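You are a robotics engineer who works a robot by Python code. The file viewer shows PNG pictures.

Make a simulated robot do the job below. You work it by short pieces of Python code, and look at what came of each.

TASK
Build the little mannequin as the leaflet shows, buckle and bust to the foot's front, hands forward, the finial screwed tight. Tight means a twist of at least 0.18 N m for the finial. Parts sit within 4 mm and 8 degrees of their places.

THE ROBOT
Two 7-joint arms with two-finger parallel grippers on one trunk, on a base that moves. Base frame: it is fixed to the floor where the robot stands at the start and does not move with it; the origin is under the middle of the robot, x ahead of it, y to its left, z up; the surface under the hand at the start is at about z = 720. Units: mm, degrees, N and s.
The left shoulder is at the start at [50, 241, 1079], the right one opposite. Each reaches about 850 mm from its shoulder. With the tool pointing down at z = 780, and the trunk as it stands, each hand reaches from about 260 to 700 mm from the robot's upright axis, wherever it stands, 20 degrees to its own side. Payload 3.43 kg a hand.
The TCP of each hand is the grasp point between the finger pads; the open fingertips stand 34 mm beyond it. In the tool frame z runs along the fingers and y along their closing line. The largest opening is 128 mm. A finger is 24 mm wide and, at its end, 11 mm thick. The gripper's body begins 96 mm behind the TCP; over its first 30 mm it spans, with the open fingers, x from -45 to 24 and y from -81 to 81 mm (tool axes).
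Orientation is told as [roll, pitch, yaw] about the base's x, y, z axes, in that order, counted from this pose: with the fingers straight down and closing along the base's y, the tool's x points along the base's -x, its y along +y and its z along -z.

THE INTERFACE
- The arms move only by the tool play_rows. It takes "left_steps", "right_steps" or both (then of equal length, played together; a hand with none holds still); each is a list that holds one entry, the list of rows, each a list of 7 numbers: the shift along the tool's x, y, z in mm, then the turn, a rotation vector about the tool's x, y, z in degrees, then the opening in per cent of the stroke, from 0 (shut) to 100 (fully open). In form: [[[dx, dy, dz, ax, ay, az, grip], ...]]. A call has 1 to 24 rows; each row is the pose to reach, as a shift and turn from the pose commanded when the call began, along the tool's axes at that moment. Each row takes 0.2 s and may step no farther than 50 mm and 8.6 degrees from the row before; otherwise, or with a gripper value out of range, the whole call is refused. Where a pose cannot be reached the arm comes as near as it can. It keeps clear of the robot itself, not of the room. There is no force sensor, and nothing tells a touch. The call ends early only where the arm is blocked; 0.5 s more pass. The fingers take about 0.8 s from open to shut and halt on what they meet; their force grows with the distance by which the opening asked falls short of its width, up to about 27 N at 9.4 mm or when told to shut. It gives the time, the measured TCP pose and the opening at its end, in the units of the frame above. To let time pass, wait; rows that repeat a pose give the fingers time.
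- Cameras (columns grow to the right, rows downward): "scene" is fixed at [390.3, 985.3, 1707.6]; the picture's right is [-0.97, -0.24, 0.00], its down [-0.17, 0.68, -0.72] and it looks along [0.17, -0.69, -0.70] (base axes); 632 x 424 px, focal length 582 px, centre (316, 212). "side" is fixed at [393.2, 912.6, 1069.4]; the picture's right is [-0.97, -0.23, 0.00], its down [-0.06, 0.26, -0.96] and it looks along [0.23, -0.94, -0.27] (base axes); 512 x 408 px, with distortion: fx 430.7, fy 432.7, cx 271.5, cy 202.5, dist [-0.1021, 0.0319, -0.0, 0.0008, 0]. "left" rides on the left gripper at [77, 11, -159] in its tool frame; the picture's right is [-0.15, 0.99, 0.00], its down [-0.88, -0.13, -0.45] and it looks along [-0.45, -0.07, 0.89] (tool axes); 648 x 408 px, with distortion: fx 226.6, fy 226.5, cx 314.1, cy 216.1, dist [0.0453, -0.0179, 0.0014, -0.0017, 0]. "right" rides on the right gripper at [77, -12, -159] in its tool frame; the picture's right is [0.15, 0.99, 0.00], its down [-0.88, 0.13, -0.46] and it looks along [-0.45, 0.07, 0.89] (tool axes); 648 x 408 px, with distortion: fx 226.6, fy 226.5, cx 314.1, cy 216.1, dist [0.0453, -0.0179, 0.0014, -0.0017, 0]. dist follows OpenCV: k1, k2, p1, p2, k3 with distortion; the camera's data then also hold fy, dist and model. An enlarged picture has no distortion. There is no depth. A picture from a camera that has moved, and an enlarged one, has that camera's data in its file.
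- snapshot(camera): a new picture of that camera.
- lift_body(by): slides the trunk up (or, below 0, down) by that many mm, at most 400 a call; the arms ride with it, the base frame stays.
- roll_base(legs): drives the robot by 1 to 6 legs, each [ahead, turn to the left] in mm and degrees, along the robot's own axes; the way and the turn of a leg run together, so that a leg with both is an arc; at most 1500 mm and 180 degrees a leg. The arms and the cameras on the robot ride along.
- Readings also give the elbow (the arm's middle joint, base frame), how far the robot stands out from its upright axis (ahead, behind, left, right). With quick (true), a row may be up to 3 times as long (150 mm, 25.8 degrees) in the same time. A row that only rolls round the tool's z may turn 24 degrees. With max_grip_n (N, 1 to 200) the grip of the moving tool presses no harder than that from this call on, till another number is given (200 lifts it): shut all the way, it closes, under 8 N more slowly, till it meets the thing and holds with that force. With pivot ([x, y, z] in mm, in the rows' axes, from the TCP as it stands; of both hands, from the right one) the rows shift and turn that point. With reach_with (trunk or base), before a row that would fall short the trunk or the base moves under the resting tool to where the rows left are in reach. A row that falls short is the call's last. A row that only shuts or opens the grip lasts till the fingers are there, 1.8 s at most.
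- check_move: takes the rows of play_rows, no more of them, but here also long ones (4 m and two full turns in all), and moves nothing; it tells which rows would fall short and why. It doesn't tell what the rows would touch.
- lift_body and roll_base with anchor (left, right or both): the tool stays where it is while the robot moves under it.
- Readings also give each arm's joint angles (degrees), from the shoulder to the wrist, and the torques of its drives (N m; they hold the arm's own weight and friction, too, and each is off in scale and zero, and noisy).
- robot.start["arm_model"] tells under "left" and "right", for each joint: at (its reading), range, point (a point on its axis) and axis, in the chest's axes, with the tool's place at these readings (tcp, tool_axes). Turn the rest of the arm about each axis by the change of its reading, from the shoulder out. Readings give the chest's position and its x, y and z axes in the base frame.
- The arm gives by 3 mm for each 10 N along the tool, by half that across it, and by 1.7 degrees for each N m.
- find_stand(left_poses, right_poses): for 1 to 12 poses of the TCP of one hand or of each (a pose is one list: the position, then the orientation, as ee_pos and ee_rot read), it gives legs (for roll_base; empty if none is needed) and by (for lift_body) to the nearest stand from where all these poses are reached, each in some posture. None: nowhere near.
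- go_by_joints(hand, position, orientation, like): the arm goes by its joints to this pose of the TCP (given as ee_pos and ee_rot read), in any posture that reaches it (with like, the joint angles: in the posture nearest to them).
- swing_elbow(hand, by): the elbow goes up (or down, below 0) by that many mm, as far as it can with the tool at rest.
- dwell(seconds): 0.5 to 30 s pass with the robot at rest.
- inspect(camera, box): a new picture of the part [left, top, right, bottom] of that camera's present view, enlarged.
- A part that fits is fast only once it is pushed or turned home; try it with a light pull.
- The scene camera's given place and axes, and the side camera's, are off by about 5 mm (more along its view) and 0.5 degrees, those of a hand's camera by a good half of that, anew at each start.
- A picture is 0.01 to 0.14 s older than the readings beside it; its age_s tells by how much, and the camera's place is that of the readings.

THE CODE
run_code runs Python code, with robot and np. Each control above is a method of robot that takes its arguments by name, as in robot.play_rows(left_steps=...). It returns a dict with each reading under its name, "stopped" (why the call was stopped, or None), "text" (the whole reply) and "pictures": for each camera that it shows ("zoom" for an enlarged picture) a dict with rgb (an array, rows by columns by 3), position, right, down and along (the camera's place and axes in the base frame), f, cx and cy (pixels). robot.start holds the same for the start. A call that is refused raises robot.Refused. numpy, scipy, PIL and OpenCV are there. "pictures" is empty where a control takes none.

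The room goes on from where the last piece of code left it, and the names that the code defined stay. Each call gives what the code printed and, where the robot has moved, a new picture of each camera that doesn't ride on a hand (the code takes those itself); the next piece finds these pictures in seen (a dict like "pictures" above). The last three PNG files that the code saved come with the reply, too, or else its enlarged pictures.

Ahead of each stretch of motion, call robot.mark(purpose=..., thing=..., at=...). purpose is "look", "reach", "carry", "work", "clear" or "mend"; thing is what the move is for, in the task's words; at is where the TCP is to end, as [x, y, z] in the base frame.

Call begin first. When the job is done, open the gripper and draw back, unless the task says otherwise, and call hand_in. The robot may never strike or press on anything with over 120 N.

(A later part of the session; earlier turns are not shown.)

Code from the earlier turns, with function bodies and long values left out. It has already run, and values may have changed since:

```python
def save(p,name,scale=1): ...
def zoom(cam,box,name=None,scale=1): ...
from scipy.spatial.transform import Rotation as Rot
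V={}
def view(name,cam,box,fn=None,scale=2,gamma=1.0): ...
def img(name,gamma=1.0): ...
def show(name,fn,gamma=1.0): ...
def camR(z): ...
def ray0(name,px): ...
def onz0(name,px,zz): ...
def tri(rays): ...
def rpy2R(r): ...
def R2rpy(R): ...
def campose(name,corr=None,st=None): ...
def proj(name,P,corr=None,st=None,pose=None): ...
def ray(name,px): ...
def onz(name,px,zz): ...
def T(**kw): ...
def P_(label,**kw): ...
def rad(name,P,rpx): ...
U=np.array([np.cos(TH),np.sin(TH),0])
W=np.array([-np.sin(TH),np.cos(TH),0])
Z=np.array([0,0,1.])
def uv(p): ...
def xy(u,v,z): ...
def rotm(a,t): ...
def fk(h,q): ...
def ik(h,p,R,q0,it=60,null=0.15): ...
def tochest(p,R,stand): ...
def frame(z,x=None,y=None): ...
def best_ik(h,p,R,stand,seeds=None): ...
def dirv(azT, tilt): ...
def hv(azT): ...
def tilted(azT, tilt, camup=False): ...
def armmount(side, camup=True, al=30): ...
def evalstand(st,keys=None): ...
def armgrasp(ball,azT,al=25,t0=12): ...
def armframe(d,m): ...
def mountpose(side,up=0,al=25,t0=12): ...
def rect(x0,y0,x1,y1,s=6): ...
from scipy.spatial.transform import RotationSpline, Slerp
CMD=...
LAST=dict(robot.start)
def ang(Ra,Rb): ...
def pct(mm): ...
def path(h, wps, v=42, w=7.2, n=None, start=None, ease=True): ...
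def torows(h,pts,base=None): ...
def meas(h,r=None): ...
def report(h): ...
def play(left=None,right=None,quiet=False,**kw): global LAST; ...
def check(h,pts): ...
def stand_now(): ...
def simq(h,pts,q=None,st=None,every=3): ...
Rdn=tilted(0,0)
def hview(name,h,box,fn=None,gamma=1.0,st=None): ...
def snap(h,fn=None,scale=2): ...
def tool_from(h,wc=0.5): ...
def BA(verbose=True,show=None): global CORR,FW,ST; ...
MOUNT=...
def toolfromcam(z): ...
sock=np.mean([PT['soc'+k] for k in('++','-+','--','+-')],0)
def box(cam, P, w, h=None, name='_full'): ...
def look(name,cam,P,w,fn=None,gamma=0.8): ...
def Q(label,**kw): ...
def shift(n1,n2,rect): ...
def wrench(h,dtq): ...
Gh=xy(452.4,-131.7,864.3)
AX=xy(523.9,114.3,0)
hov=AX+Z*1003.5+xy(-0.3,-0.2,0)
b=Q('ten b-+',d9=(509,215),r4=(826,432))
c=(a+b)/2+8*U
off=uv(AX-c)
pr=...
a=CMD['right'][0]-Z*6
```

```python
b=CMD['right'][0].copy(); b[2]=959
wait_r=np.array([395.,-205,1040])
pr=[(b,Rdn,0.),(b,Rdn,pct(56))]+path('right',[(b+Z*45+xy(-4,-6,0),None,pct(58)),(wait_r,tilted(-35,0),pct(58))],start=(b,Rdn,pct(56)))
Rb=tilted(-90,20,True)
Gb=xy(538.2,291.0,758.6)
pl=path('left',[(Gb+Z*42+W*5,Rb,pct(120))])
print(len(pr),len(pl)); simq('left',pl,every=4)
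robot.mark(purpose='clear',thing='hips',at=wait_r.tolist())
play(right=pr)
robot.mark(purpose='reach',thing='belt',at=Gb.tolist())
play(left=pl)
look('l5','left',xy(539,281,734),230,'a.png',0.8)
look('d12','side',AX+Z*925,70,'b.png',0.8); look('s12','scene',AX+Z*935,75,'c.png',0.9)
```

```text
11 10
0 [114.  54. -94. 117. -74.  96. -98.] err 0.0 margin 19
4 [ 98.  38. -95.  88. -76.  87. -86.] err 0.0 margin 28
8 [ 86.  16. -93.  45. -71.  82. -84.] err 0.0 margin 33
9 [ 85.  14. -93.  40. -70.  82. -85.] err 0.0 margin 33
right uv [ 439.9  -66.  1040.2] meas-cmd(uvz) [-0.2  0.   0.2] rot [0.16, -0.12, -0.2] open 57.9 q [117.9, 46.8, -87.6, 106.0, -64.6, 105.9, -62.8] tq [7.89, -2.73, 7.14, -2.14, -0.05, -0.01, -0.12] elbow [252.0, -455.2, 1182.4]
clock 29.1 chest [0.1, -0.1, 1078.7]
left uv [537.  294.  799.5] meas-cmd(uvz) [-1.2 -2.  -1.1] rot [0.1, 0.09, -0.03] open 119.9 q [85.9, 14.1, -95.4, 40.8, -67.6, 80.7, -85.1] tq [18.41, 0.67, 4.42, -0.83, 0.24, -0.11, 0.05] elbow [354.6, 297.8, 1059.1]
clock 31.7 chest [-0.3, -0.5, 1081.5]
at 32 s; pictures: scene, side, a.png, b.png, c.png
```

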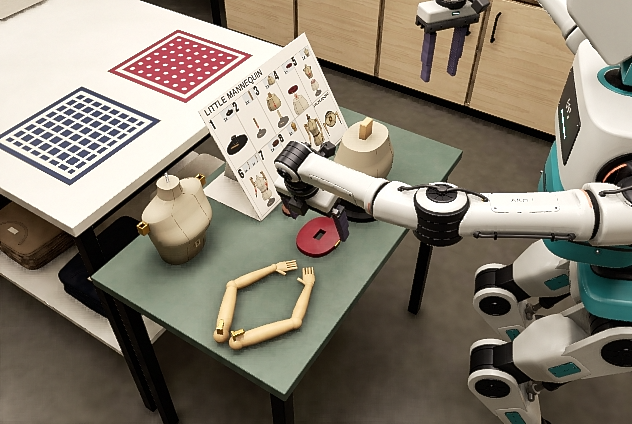

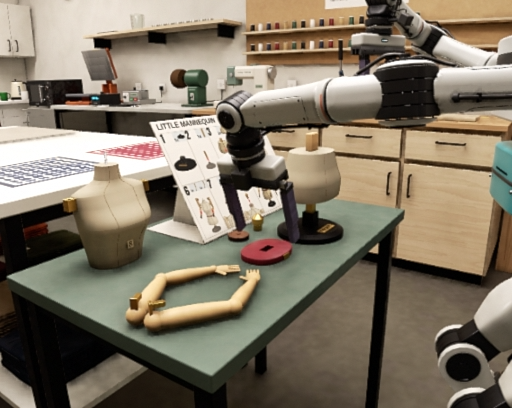

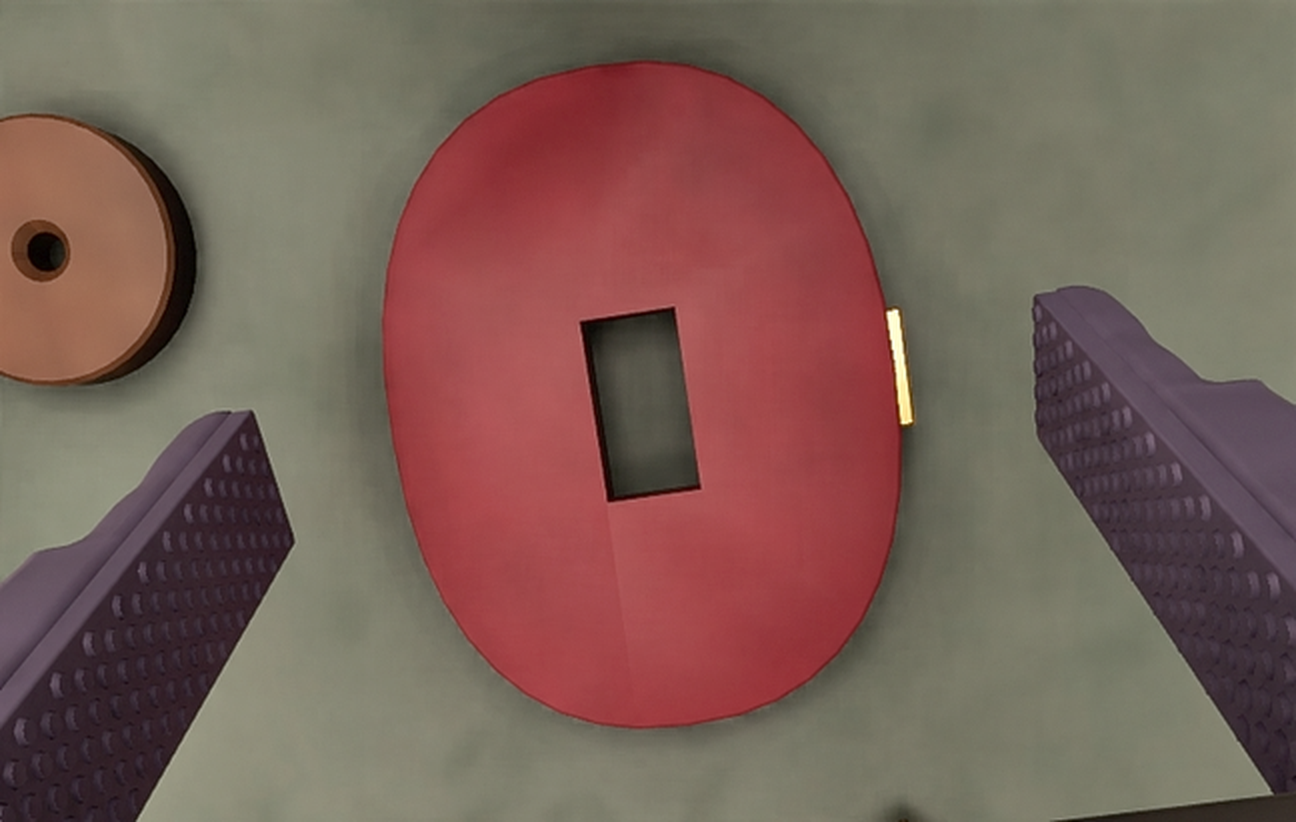

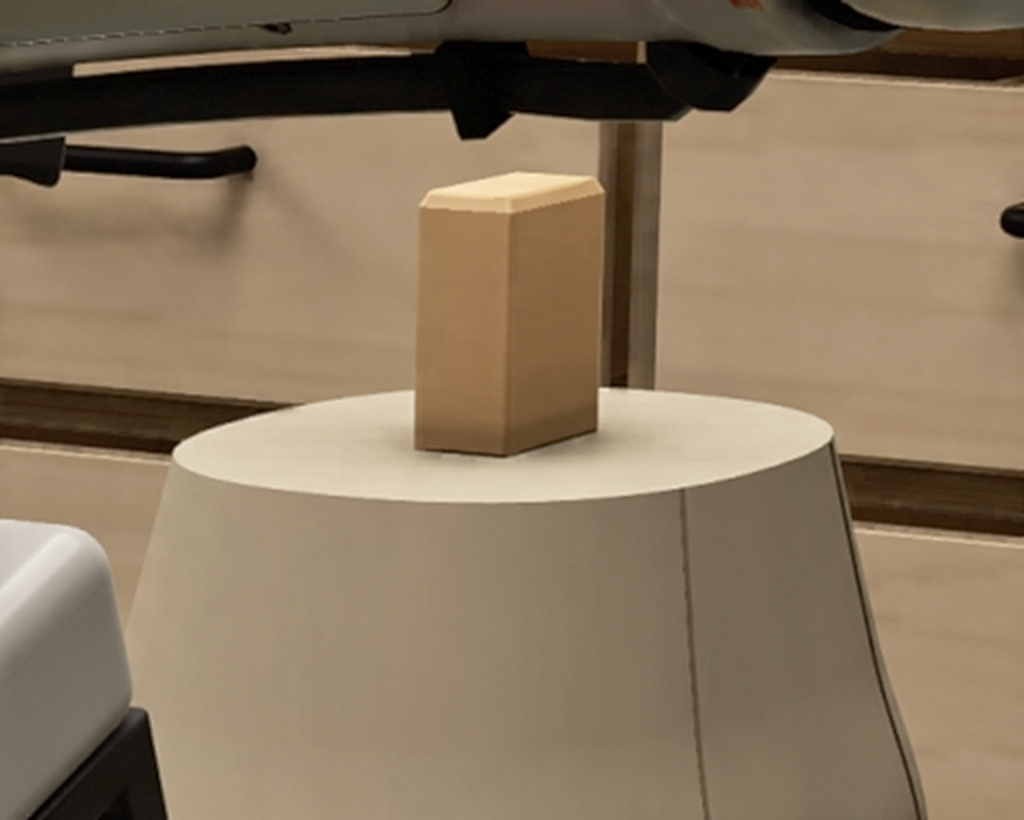

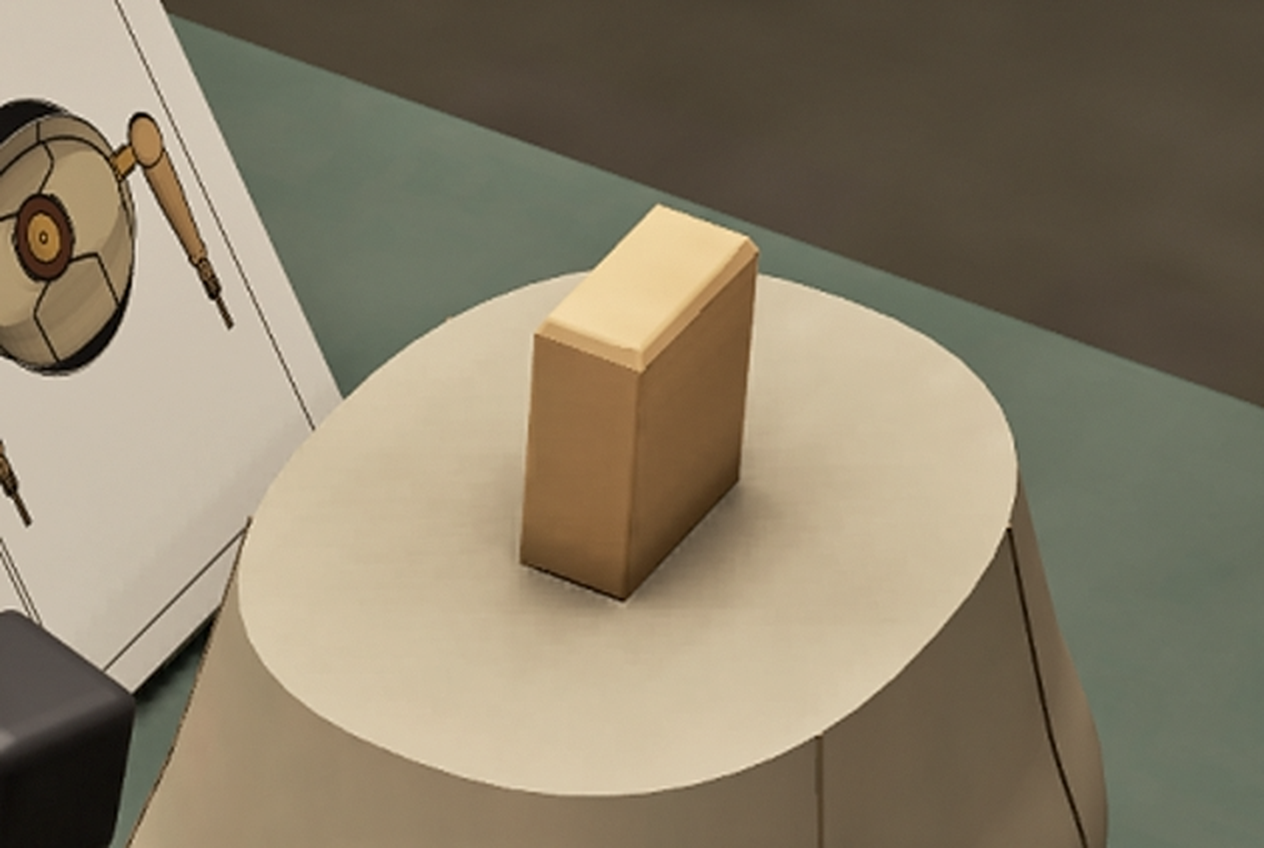

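```python
def usecmd(name):
    # copy of a hand view whose pose comes from the commanded tool pose (no reading noise)
    z=dict(V[name]); p,R=z['cmd']; t,Rm=MOUNT[z['cam']]
    z['position']=p+R@t; z['R']=R@Rm; z['st']=None; V[name+'c']=z; return name+'c'
n=usecmd('l5'); hp=[(580,321),(675,307),(701,489),(607,503)]
for nn in('l5',n):
    c=[uv(onz(nn,p,734.3+(1 if nn==n else 0))) for p in hp]; print(nn,c,np.mean(c,0))
print('back',uv(onz(n,(386,400),735.3)),'buckle',uv(onz(n,(901,308),735.3)),uv(onz(n,(914,423),735.3)),'cap',uv(onz('l5',(40,250),732)))
t1=Q('t++',d12=(419,208),s12=(534,334));t2=Q('t-+',d12=(511,212),s12=(639,373));t3=Q('t--',d12=(604,194),s12=(759,253))
t4=Q('b++',d12=(415,450),s12=(520,563));t5=Q('b-+',d12=(506,456),s12=(626,601));t6=Q('b--',d12=(598,431),s12=(740,482))
TEN=(t1+t3)/2; print(uv(TEN),uv((t4+t6)/2))
```

```text
l5 [array([548.2, 263.6, 734.3]), array([530.8, 263.6, 734.3]), array([530.7, 296.9, 734.3]), array([548.3, 297.1, 734.3])] [539.5 280.3 734.3]
l5c [array([550.1, 265.1, 735.3]), array([532.6, 265.1, 735.3]), array([532.6, 298.5, 735.3]), array([550.2, 298.7, 735.3])] [541.4 281.9 735.3]
back [588.  274.1 735.3] buckle [492.4 271.2 735.3] [492.6 292.  735.3] cap [645.9 236.2 732. ]
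t++ [530.7 132.1 957.9] err [0.1 0.1]
t-+ [514.7 132.7 958.3] err [0.2 0.2]
t-- [514.8 100.4 957.8] err [0. 0.]
b++ [530.9 131.7 920.4] err [0.1 0.1]
b-+ [514.9 131.9 920.8] err [0. 0.]
b-- [514.8 100.3 920.5] err [0. 0.]
[522.8 116.2 957.8] [522.9 116.  920.4]
at 32 s; pictures: none, as the robot has not moved
```

```python
Gb=xy(540.3,292.0,759.0)
robot.mark(purpose='reach',thing='belt',at=Gb.tolist())
pl=path('left',[(Gb,None,pct(114))],v=20); pl+=[(Gb,Rb,0.)]
play(left=pl)
hview('l6','left',[190,110,430,265],'a.png',0.8)
```

```text
left uv [538.8 291.3 756.6] meas-cmd(uvz) [-1.5 -0.7 -2.4] rot [0.1, 0.09, -0.03] open 95.6 q [81.8, 11.2, -95.7, 35.5, -68.4, 78.0, -88.4] tq [17.76, -0.1, 4.1, -0.98, 0.32, 0.03, 0.04] elbow [356.0, 280.5, 1033.5]
clock 33.9 chest [-0.3, -0.5, 1081.5]
at 34 s; pictures: scene, side, a.png
```

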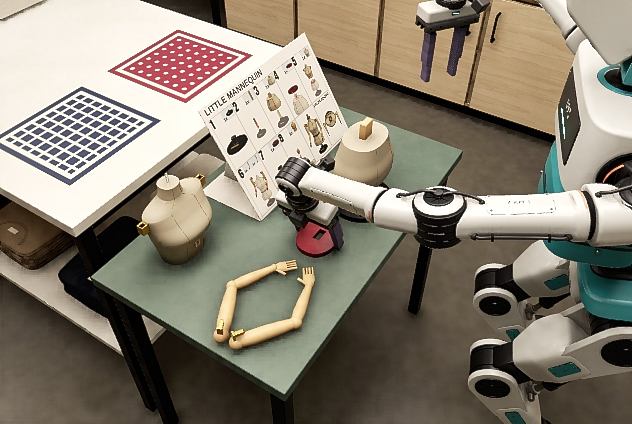

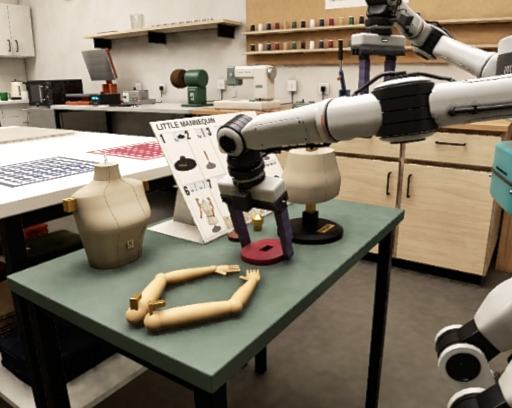

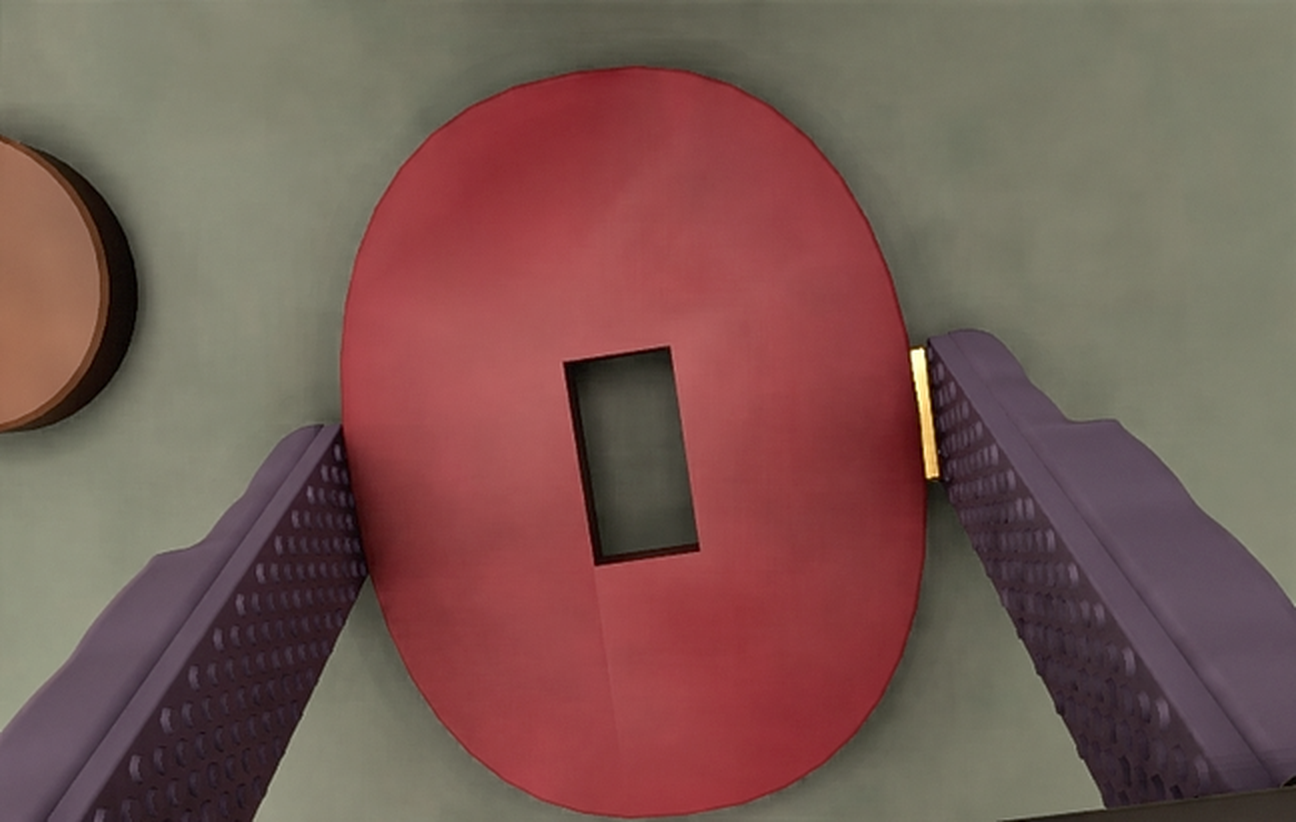

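```python
hov=xy(522.3,126.3,1005.5)
pl=path('left',[(Gb+xy(0,2,60),None),(xy(535,282,935),None),(xy(528,225,1008),None),(hov,None)],v=42)
for p,R,g in pl: print(uv(p),end=' ')
simq('left',pl,every=4)
robot.mark(purpose='carry',thing='belt',at=(hov-Z*46).tolist())
play(left=pl)
hview('l7','left',[255,150,365,230],'a.png',0.8)
look('d13','side',AX+Z*960,85,'b.png',0.8); look('s13','scene',AX+Z*965,90,'c.png',0.9)
```

```text
[540.4 293.1 777. ] [540.3 294.  811.2] [539.8 293.  851.3] [538.  289.2 891.2] [535.3 282.9 930.8] [532.6 268.8 968.1] [529.9 244.2 999.4] [ 526.5  206.4 1008. ] [ 524.1  166.4 1007.3] [ 522.8  138.3 1006.2] [ 522.3  126.3 1005.5] 0 [ 84.  12. -95.  36. -68.  80. -88.] err 0.0 margin 34
4 [ 98.  14. -94.  42. -63.  91. -79.] err 0.0 margin 24
8 [106.   5. -92.  47. -59.  92. -64.] err 0.0 margin 23
10 [107.   1. -91.  48. -59.  90. -60.] err 0.0 margin 24
left uv [ 520.2  125.6 1005.6] meas-cmd(uvz) [-2.1 -0.7  0.1] rot [0.1, 0.09, -0.03] open 95.6 q [106.5, 1.6, -90.7, 48.3, -59.9, 90.9, -59.4] tq [16.17, 1.99, 5.36, -2.23, 0.41, -0.22, -0.03] elbow [346.9, 230.8, 1168.2]
clock 36.6 chest [-0.0, 0.2, 1078.0]
at 37 s; pictures: scene, side, a.png, b.png, c.png
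```

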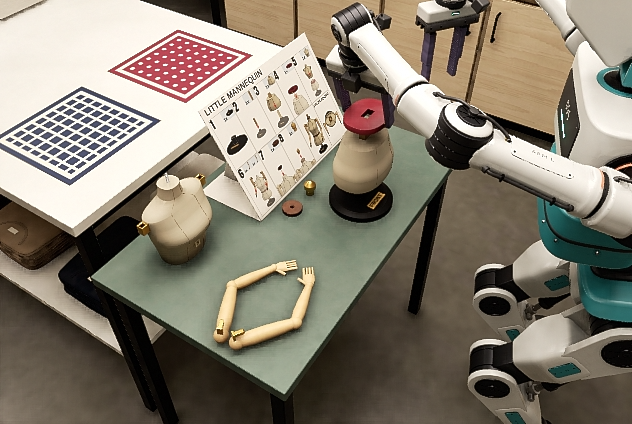

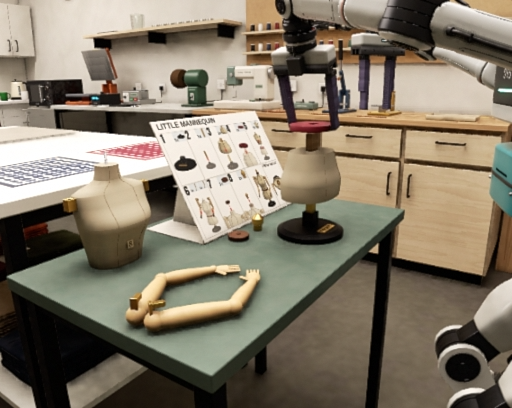

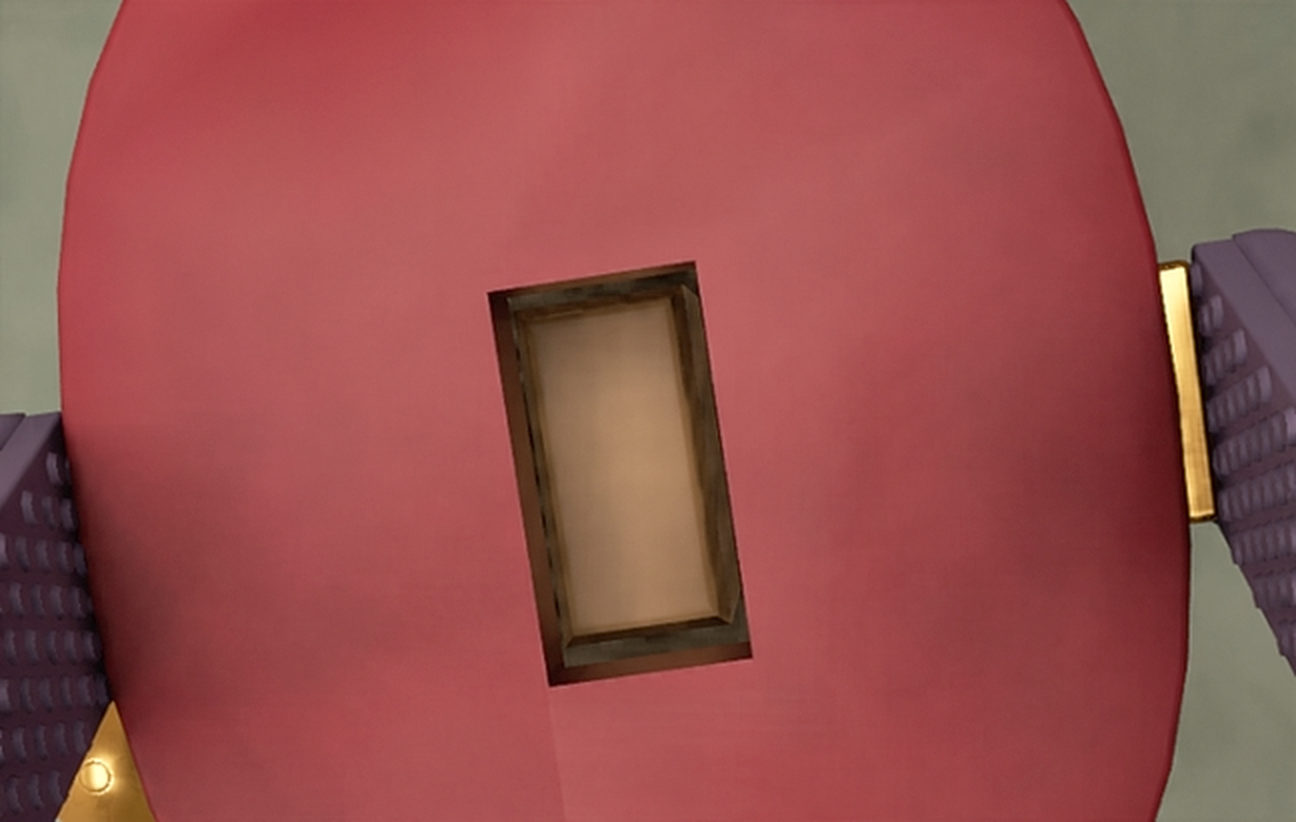

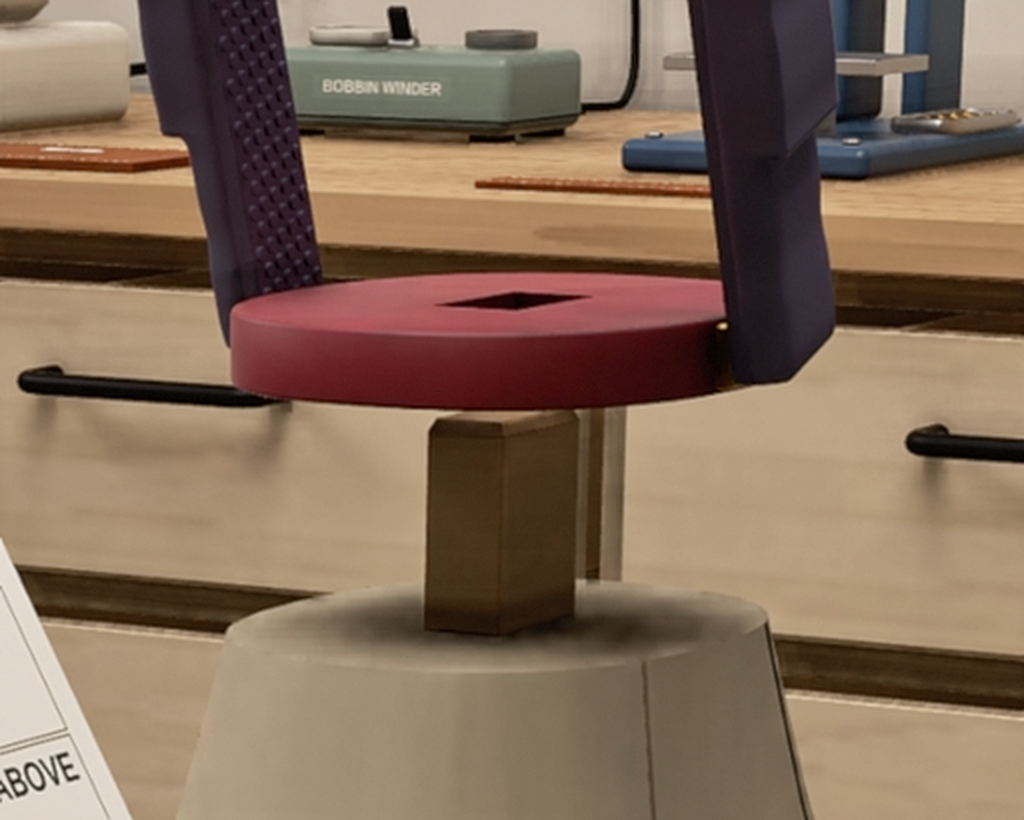

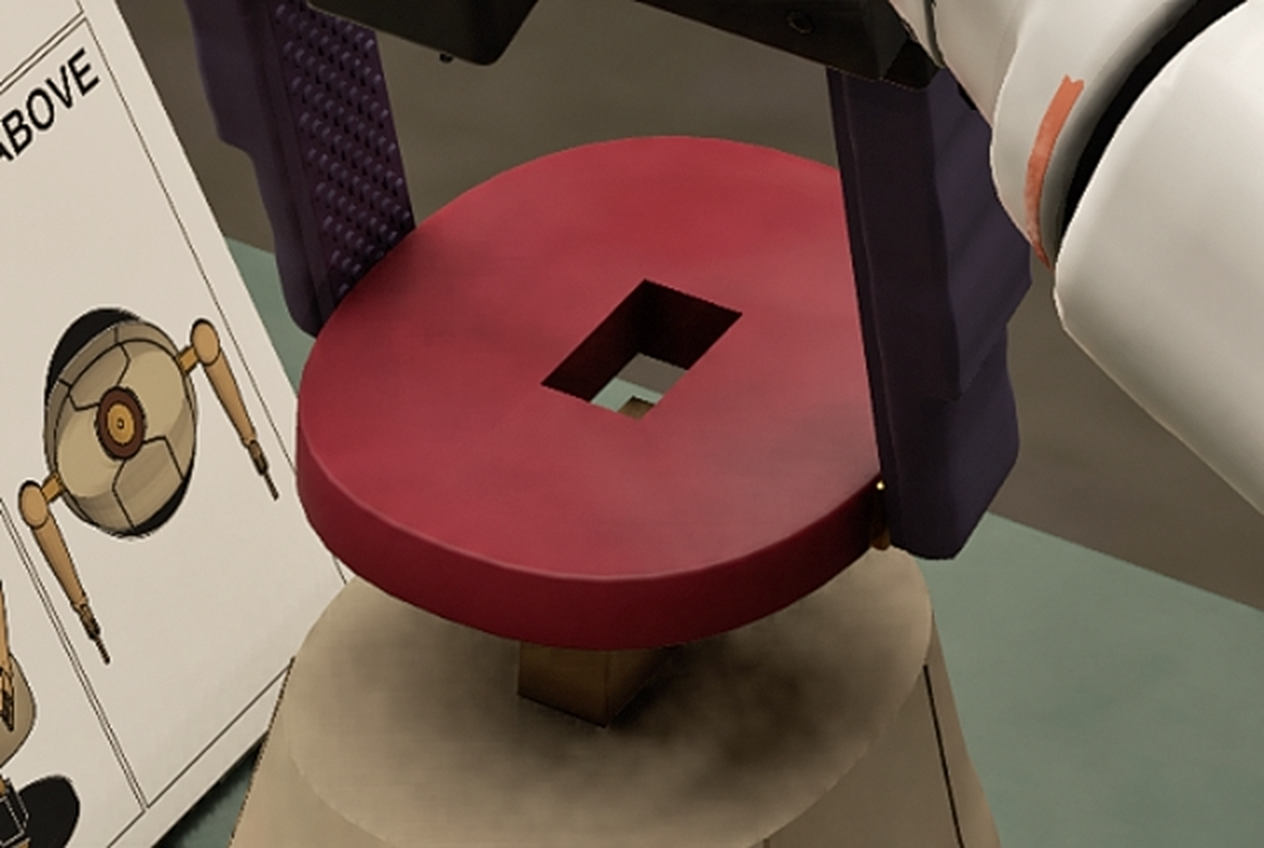

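```python
hc=[Q('h',l7=a,d13=b,s13=c) for a,b,c in [((487,292),(520,292),(645,279)),((695,260),(589,296),(742,314)),((753,658),(506,309),(640,419)),((549,687),(436,305),(541,384))]]
zt=np.mean([p[2] for p in hc]); hc7=np.mean([onz('l7',p,zt) for p in [(487,292),(695,260),(753,658),(549,687)]],0)
tc7=np.mean([onz('l7',p,959.8) for p in [(524,321),(671,296),(717,614),(573,635)]],0)
print('hole',uv(np.mean(hc,0)),'by hand cam',uv(hc7),uv(tc7),uv(tc7-hc7))
off=uv(tc7-hc7)
assert np.abs(off[:2]).max()<3
a=CMD['left'][0]+xy(off[0],off[1],-3)
drop=(zt-14.2)-920.5+1.5
print('drop',drop)
pl=path('left',[(a,None),(a-Z*(drop-3),None)],v=9)
robot.mark(purpose='carry',thing='belt',at=pl[-1][0].tolist())
play(left=pl)
look('d14','side',AX+Z*930,85,'a.png',0.8); hview('l8','left',[255,150,365,230],'b.png',0.8)
```

```text
h [530.2  98.1 980.8] err [0.4 0.8 0.5]
h [513.5  98.5 980.7] err [0.6 1.  0.5]
h [513.4 132.1 981. ] err [0.7 1.3 0.7]
h [530.1 131.8 981. ] err [0.3 0.6 0.5]
hole [521.8 115.1 980.9] by hand cam [521.7 114.9 980.9] [523.3 114.8 959.8] [  1.5  -0.1 -21.1]
drop 47.69573940185694
left uv [523.2 126.  958.2] meas-cmd(uvz) [-0.6 -0.2  0.4] rot [-0.1, 0.09, -0.03] open 95.6 q [102.2, 3.3, -92.2, 52.4, -62.1, 86.1, -59.2] tq [15.09, 1.29, 4.7, -2.07, 0.07, -0.2, -0.06] elbow [354.2, 238.7, 1145.2]
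clock 38.1 chest [-0.1, 0.2, 1078.0]
at 38 s; pictures: scene, side, a.png, b.png
```

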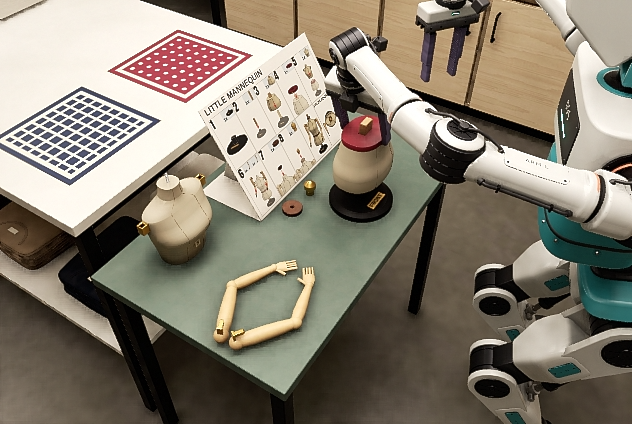

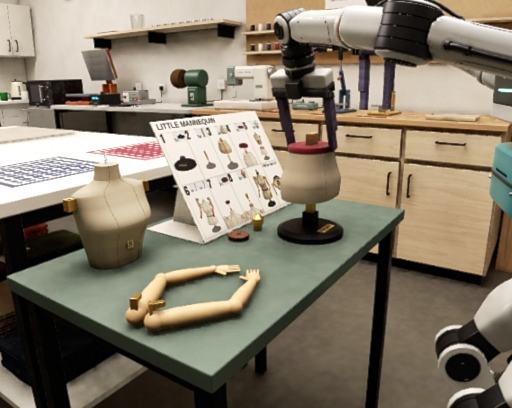

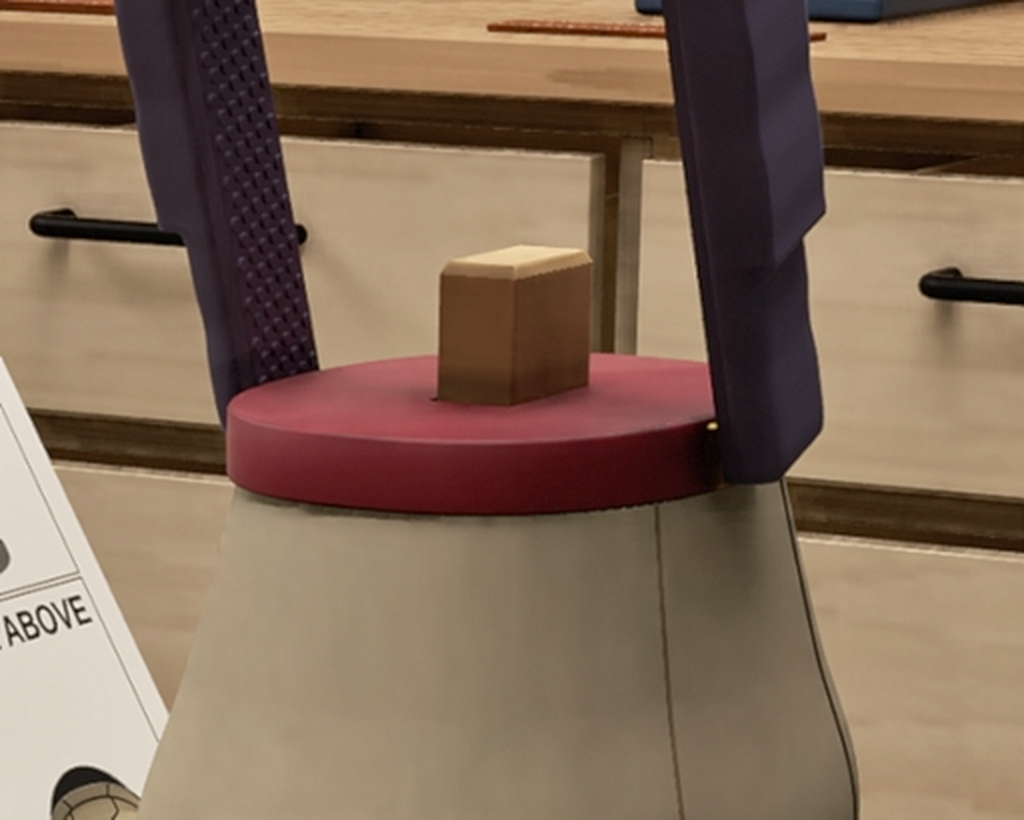

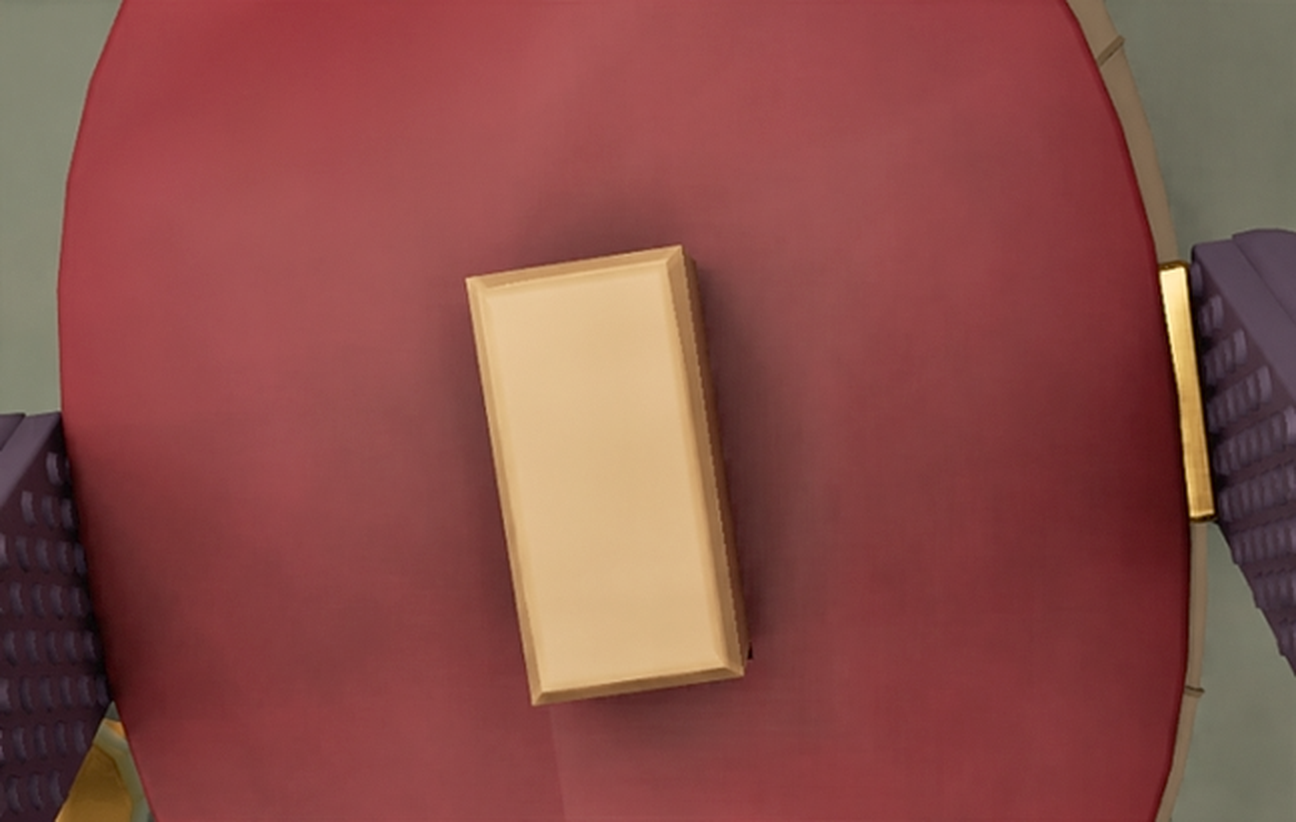

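```python
b=CMD['left'][0].copy()
trav=np.array([430.,215,1030])
pl=[(b,Rb,pct(118))]+path('left',[(b+xy(0,14,45),None,pct(118)),(trav,tilted(-90,0,True),pct(80))],start=(b,Rb,pct(118)))
simq('left',pl,every=4)
robot.mark(purpose='clear',thing='belt',at=trav.tolist())
play(left=pl)
def ride(r,before):
    # the trunk or base has moved: carry the commanded poses along, then settle on the readings
    global LAST
    LAST=r
    for h in('left','right'):
        p,R=meas(h); pc,Rc=toolfromcam(dict(snap(h),cam=h))
        print(h,'meas',uv(p),'cam',uv(pc),'rot',LAST[h+'_ee_rot'],R2rpy(Rc))
        CMD[h]=[(p+pc)/2,Slerp([0,1],Rot.from_matrix([R,Rc]))(0.5).as_matrix()]
    print(r['stopped'],r['robot x, y, heading'],r['chest position'],r['trunk travel left (down, up)'],r['stands out'])
print(LAST['trunk travel left (down, up)'])
old={h:CMD[h][0].copy() for h in CMD}
robot.mark(purpose='reach',thing='finial and bust (raise the trunk)',at=(trav+Z*148).tolist())
r=robot.lift_body(by=148); ride(r,None)
for h in CMD: print(CMD[h][0]-old[h])
view('sRob2','scene',[420,140,632,424],'a.png',gamma=0.8); view('dRob2','side',[380,150,512,408],'b.png',gamma=0.8)
snap('left','c.png')
```

```text
0 [102.   3. -92.  52. -62.  86. -59.] err 0.0 margin 26
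4 [113.  14. -96.  64. -60.  94. -57.] err 0.0 margin 21
8 [ 123.   38. -101.   94.  -62.   97.  -54.] err 0.0 margin 18
10 [ 126.   44. -103.   99.  -63.   98.  -55.] err 0.0 margin 17
left uv [ 335.   342.6 1030.9] meas-cmd(uvz) [-2.2 -0.1  0.9] rot [-0.1, 0.3, 0.1] open 80.5 q [120.2, 45.2, -95.3, 99.8, -65.9, 102.4, -52.6] tq [12.25, -1.3, 5.8, -3.34, -0.05, 0.08, -0.03] elbow [253.1, 447.2, 1195.6]
clock 41.4 chest [-0.3, -0.3, 1079.3]
[-250.0, 151.0]
left meas [ 334.9  343.7 1177.4] cam [ 335.7  343.1 1178.5] rot [0.3, 0.1, 71.3] [ 0.3  0.1 71.3]
right meas [ 440.6  -67.6 1185.4] cam [ 441.   -67.6 1187.7] rot [-0.1, 0.0, -53.9] [ -0.2  -0.1 -54. ]
None [0.3, -0.2, 0.2] [-0.4, -0.1, 1225.2] [-398.0, 3.0] [498.0, 280.0, 512.0, 515.0]
[ -1.5   1.3 148. ]
[  0.1  -1.7 146.5]
at 44 s; pictures: scene, side, a.png, b.png, c.png
```

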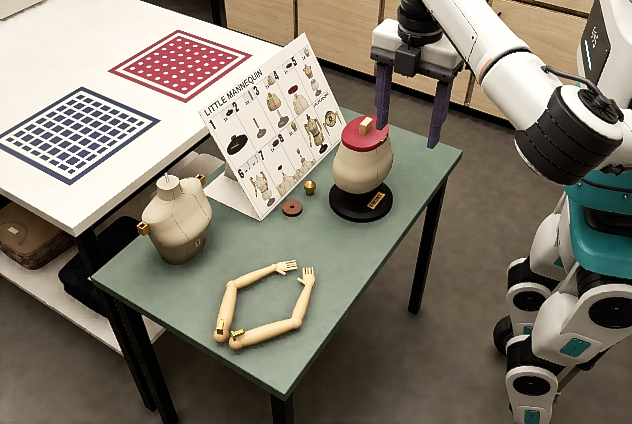

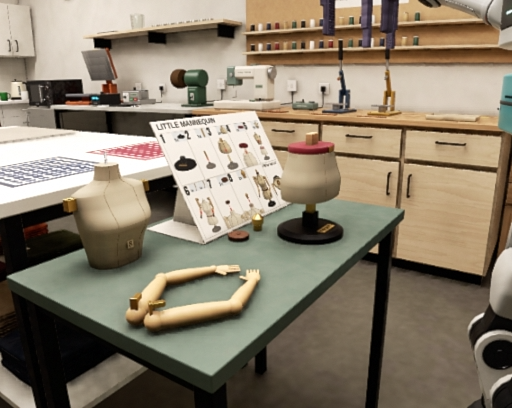

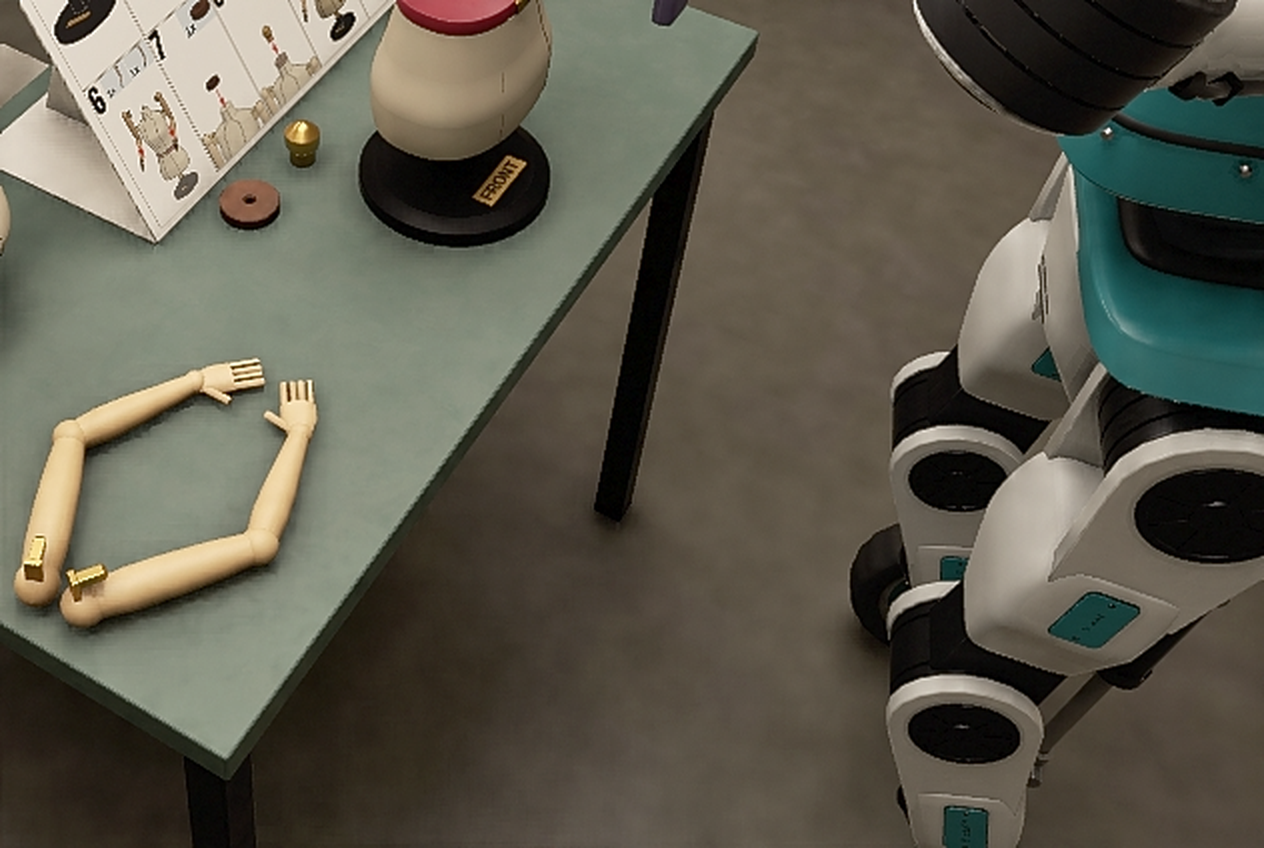

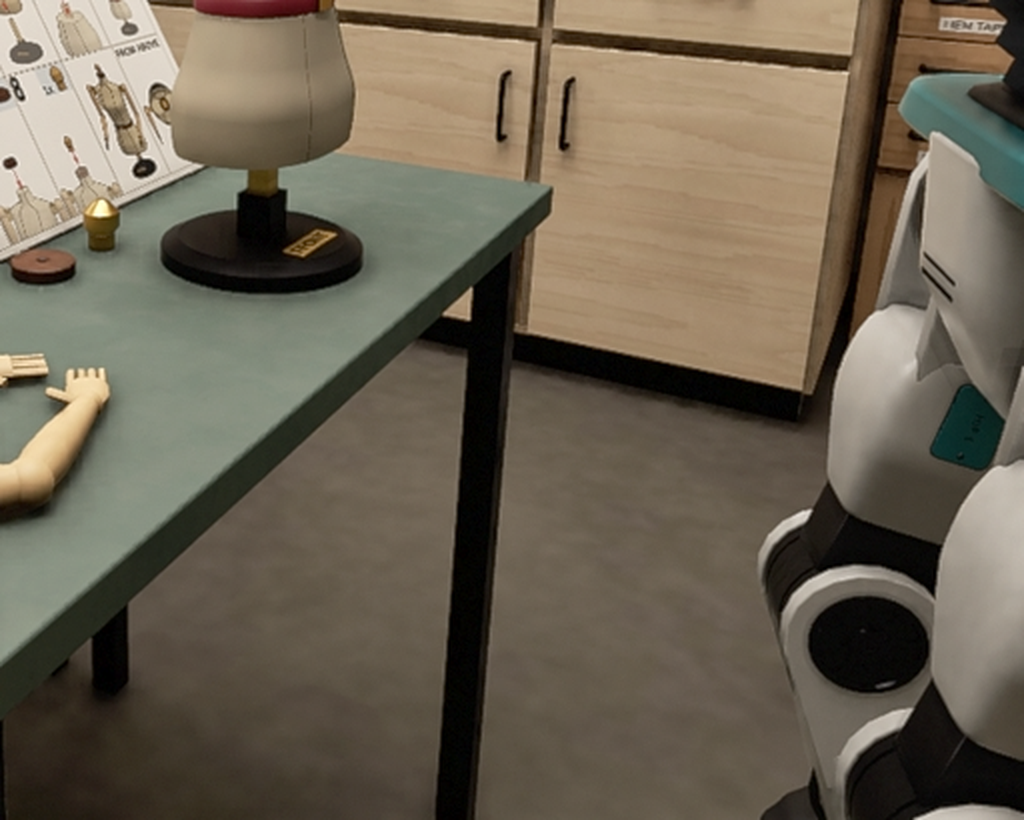

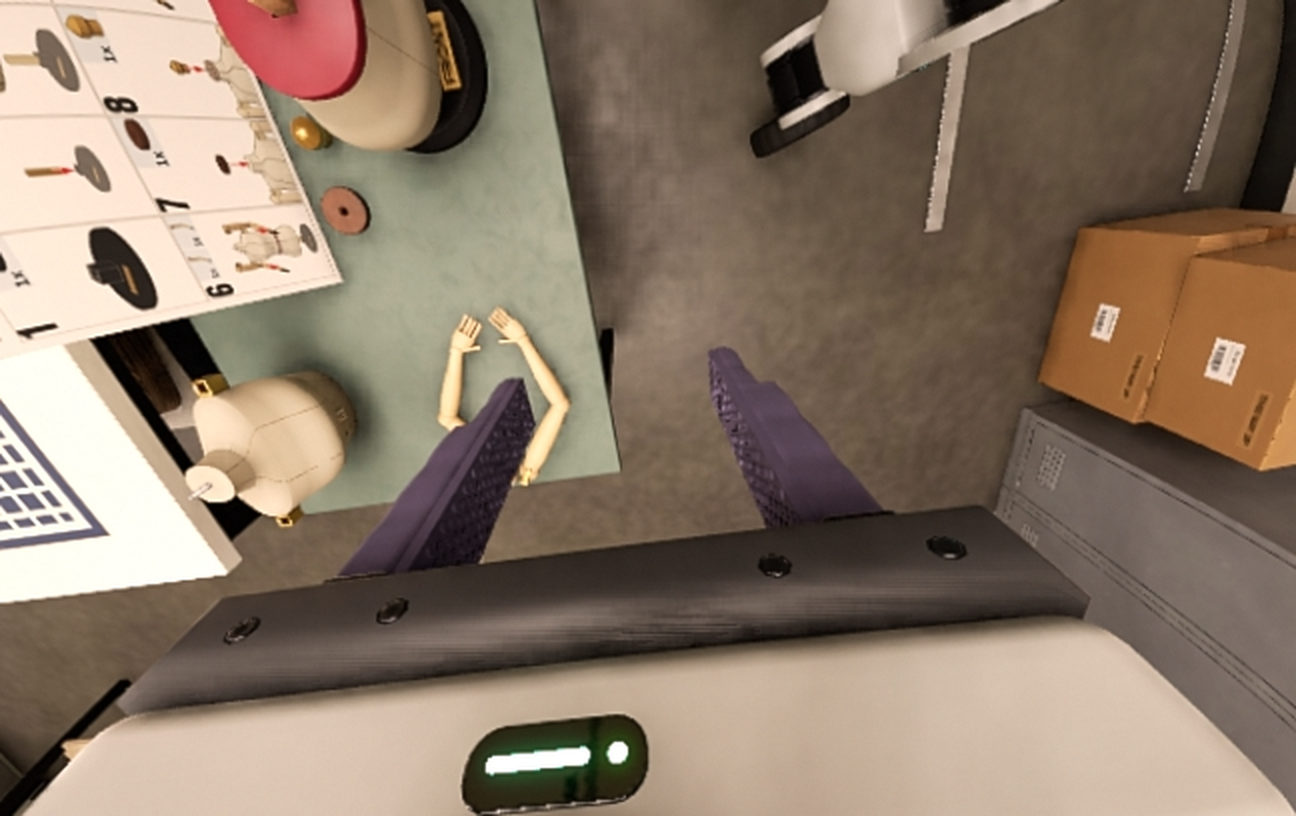

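```python
P_('R knee inner',sRob2=(957,480),dRob2=(868,643)); P_('R thigh plate',sRob2=(1050,366),dRob2=(968,430))
for nm,px,yy in[('L knee',(962,733),175),('L hip',(1215,515),190),('L thigh front',(966,600),125),('L thigh top',(1040,455),125),('L pelvis',(1100,355),130)]:
    o,d=ray('sRob2',px); print(nm,o+d*(yy-o[1])/d[1])
V['_l']=dict(snap('left'),cam='left',scale=2,st=None)
print('boxes',onz('_l',(1043,380),0),onz('_l',(1022,410),0),onz('_l',(997,505),0))
look('sB2','scene',xy(788,474,850),160); look('dB2','side',xy(788,474,850),160)
view('sBust2','scene',[130,165,225,270]); view('sArms2','scene',[205,250,325,355]); view('sFin2','scene',[278,176,324,220])
print('moved?',shift('sBust','sBust2',(290,440,420,590)),shift('sArms','sArms2',(200,540,480,800)),shift('sFin','sFin2',(680,70,930,400)),shift('sFin','sFin2',(260,450,670,800)))
A_ball=Q('A ball',sPeg=(382,508),dPeg=(287,500)); B_ball=Q('B ball',sPeg=(706,652),dPeg=(580,588))
A_elb=Q('A elbow',sArms=(366,290),dArms=(313,302)); B_elb=Q('B elbow',sArms=(882,590),dArms=(795,477))
pin=Q('pin top',sShR=(310,245),dBust=(484,16))
cap=Q('cap',sFin=(465,592),dFin=(347,564)); fin=Q('fin top',sFin=(804,96),dFin=(718,169)); Q('fin l4',sFin=(804,96),dFin=(718,169),l4=(1079,743),l3=(1046,641),l7=(96,776))
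def mountpose(side,up=0,al=25,t0=12):
    p,R=armgrasp(np.zeros(3),0,al,t0); F0=armframe(U,Z); F1=armframe(-Z,-side*W); M=F1@F0.T
    return xy(523.5,114.5+side*113.7,1087+up)+M@p,M@R
tasks={'bustpick':('left',xy(787.7,474,931),tilted(-90,0,True)),
'bustplace':('left',xy(523.5,114.5,1185),tilted(-90,0,True)),
'Apick':('left',*armgrasp(A_ball,-61.3)),'Bpick':('left',*armgrasp(B_ball,-125.3)),
'Amount':('left',*mountpose(1,28)),'Bmount':('left',*mountpose(-1,28)),
'finpick':('right',xy(644,160,770),tilted(-135,0)),'finscrew':('right',xy(523.5,114.5,1215),tilted(0,0))}
for st in[(120,300,-20),(130,300,-15),(130,320,-20),(140,300,-20),(140,320,-20),(140,340,-25),(120,340,-20),(150,300,-15)]:
    p=xy(st[0],st[1],0); print(st,list(evalstand((p[0],p[1],st[2]-18.9,1226)).values()))
```

```text
R knee inner [ 53.7 -78.4 433.9] err [1.3 1.3]
R thigh plate [ 29.4 -40.5 639.8] err [4.2 4.2]
L knee [ 52.9 175.  423.6]
L hip [-23.6 190.  767. ]
L thigh front [ 76.3 125.  534. ]
L thigh top [ 71.8 125.  721. ]
L pelvis [ 65.6 130.  836.9]
boxes [-553.5 1203.6    0. ] [-483.3 1283.9    0. ] [-361.8 1647.8    0. ]
moved? [-0.0, 0.0, 1.0] [0.01, 0.0, 1.0] [-0.44, 0.04, 1.0] [0.07, 0.05, 1.0]
A ball [555.4 620.5 736.9] err [0. 0.]
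B ball [520.3 616.6 736.8] err [0. 0.]
A elbow [615.4 511.  737.5] err [0.4 0.4]
B elbow [448.3 514.9 735.6] err [0.2 0.2]
pin top [788.  473.8 945.9] err [0. 0.]
cap [647.1 236.4 732.4] err [0.2 0.2]
fin top [643.8 162.3 762.5] err [0.2 0.2]
fin l4 [643.  162.5 762.3] err [0.6 0.8 0.5 0.7 1. ]
(120, 300, -20) [30, 21, 17, 12, 15, 13, 1, 17]
(130, 300, -15) [30, 18, 36, 11, 14, 10, 19, 17]
(130, 320, -20) [30, 21, 20, 19, 14, 11, 12, 17]
(140, 300, -20) [30, 22, 11, 17, 16, 12, 12, 17]
(140, 320, -20) [30, 21, 16, 21, 15, 10, 15, 17]
(140, 340, -25) [30, 21, 10, 22, 15, 10, 5, 16]
(120, 340, -20) [30, 16, 33, 20, 12, 9, 10, 16]
(150, 300, -15) [30, 18, 34, 16, 15, 8, 24, 18]
at 44 s; pictures: 140_zoom.png, 141_zoom.png, 142_zoom.png
```

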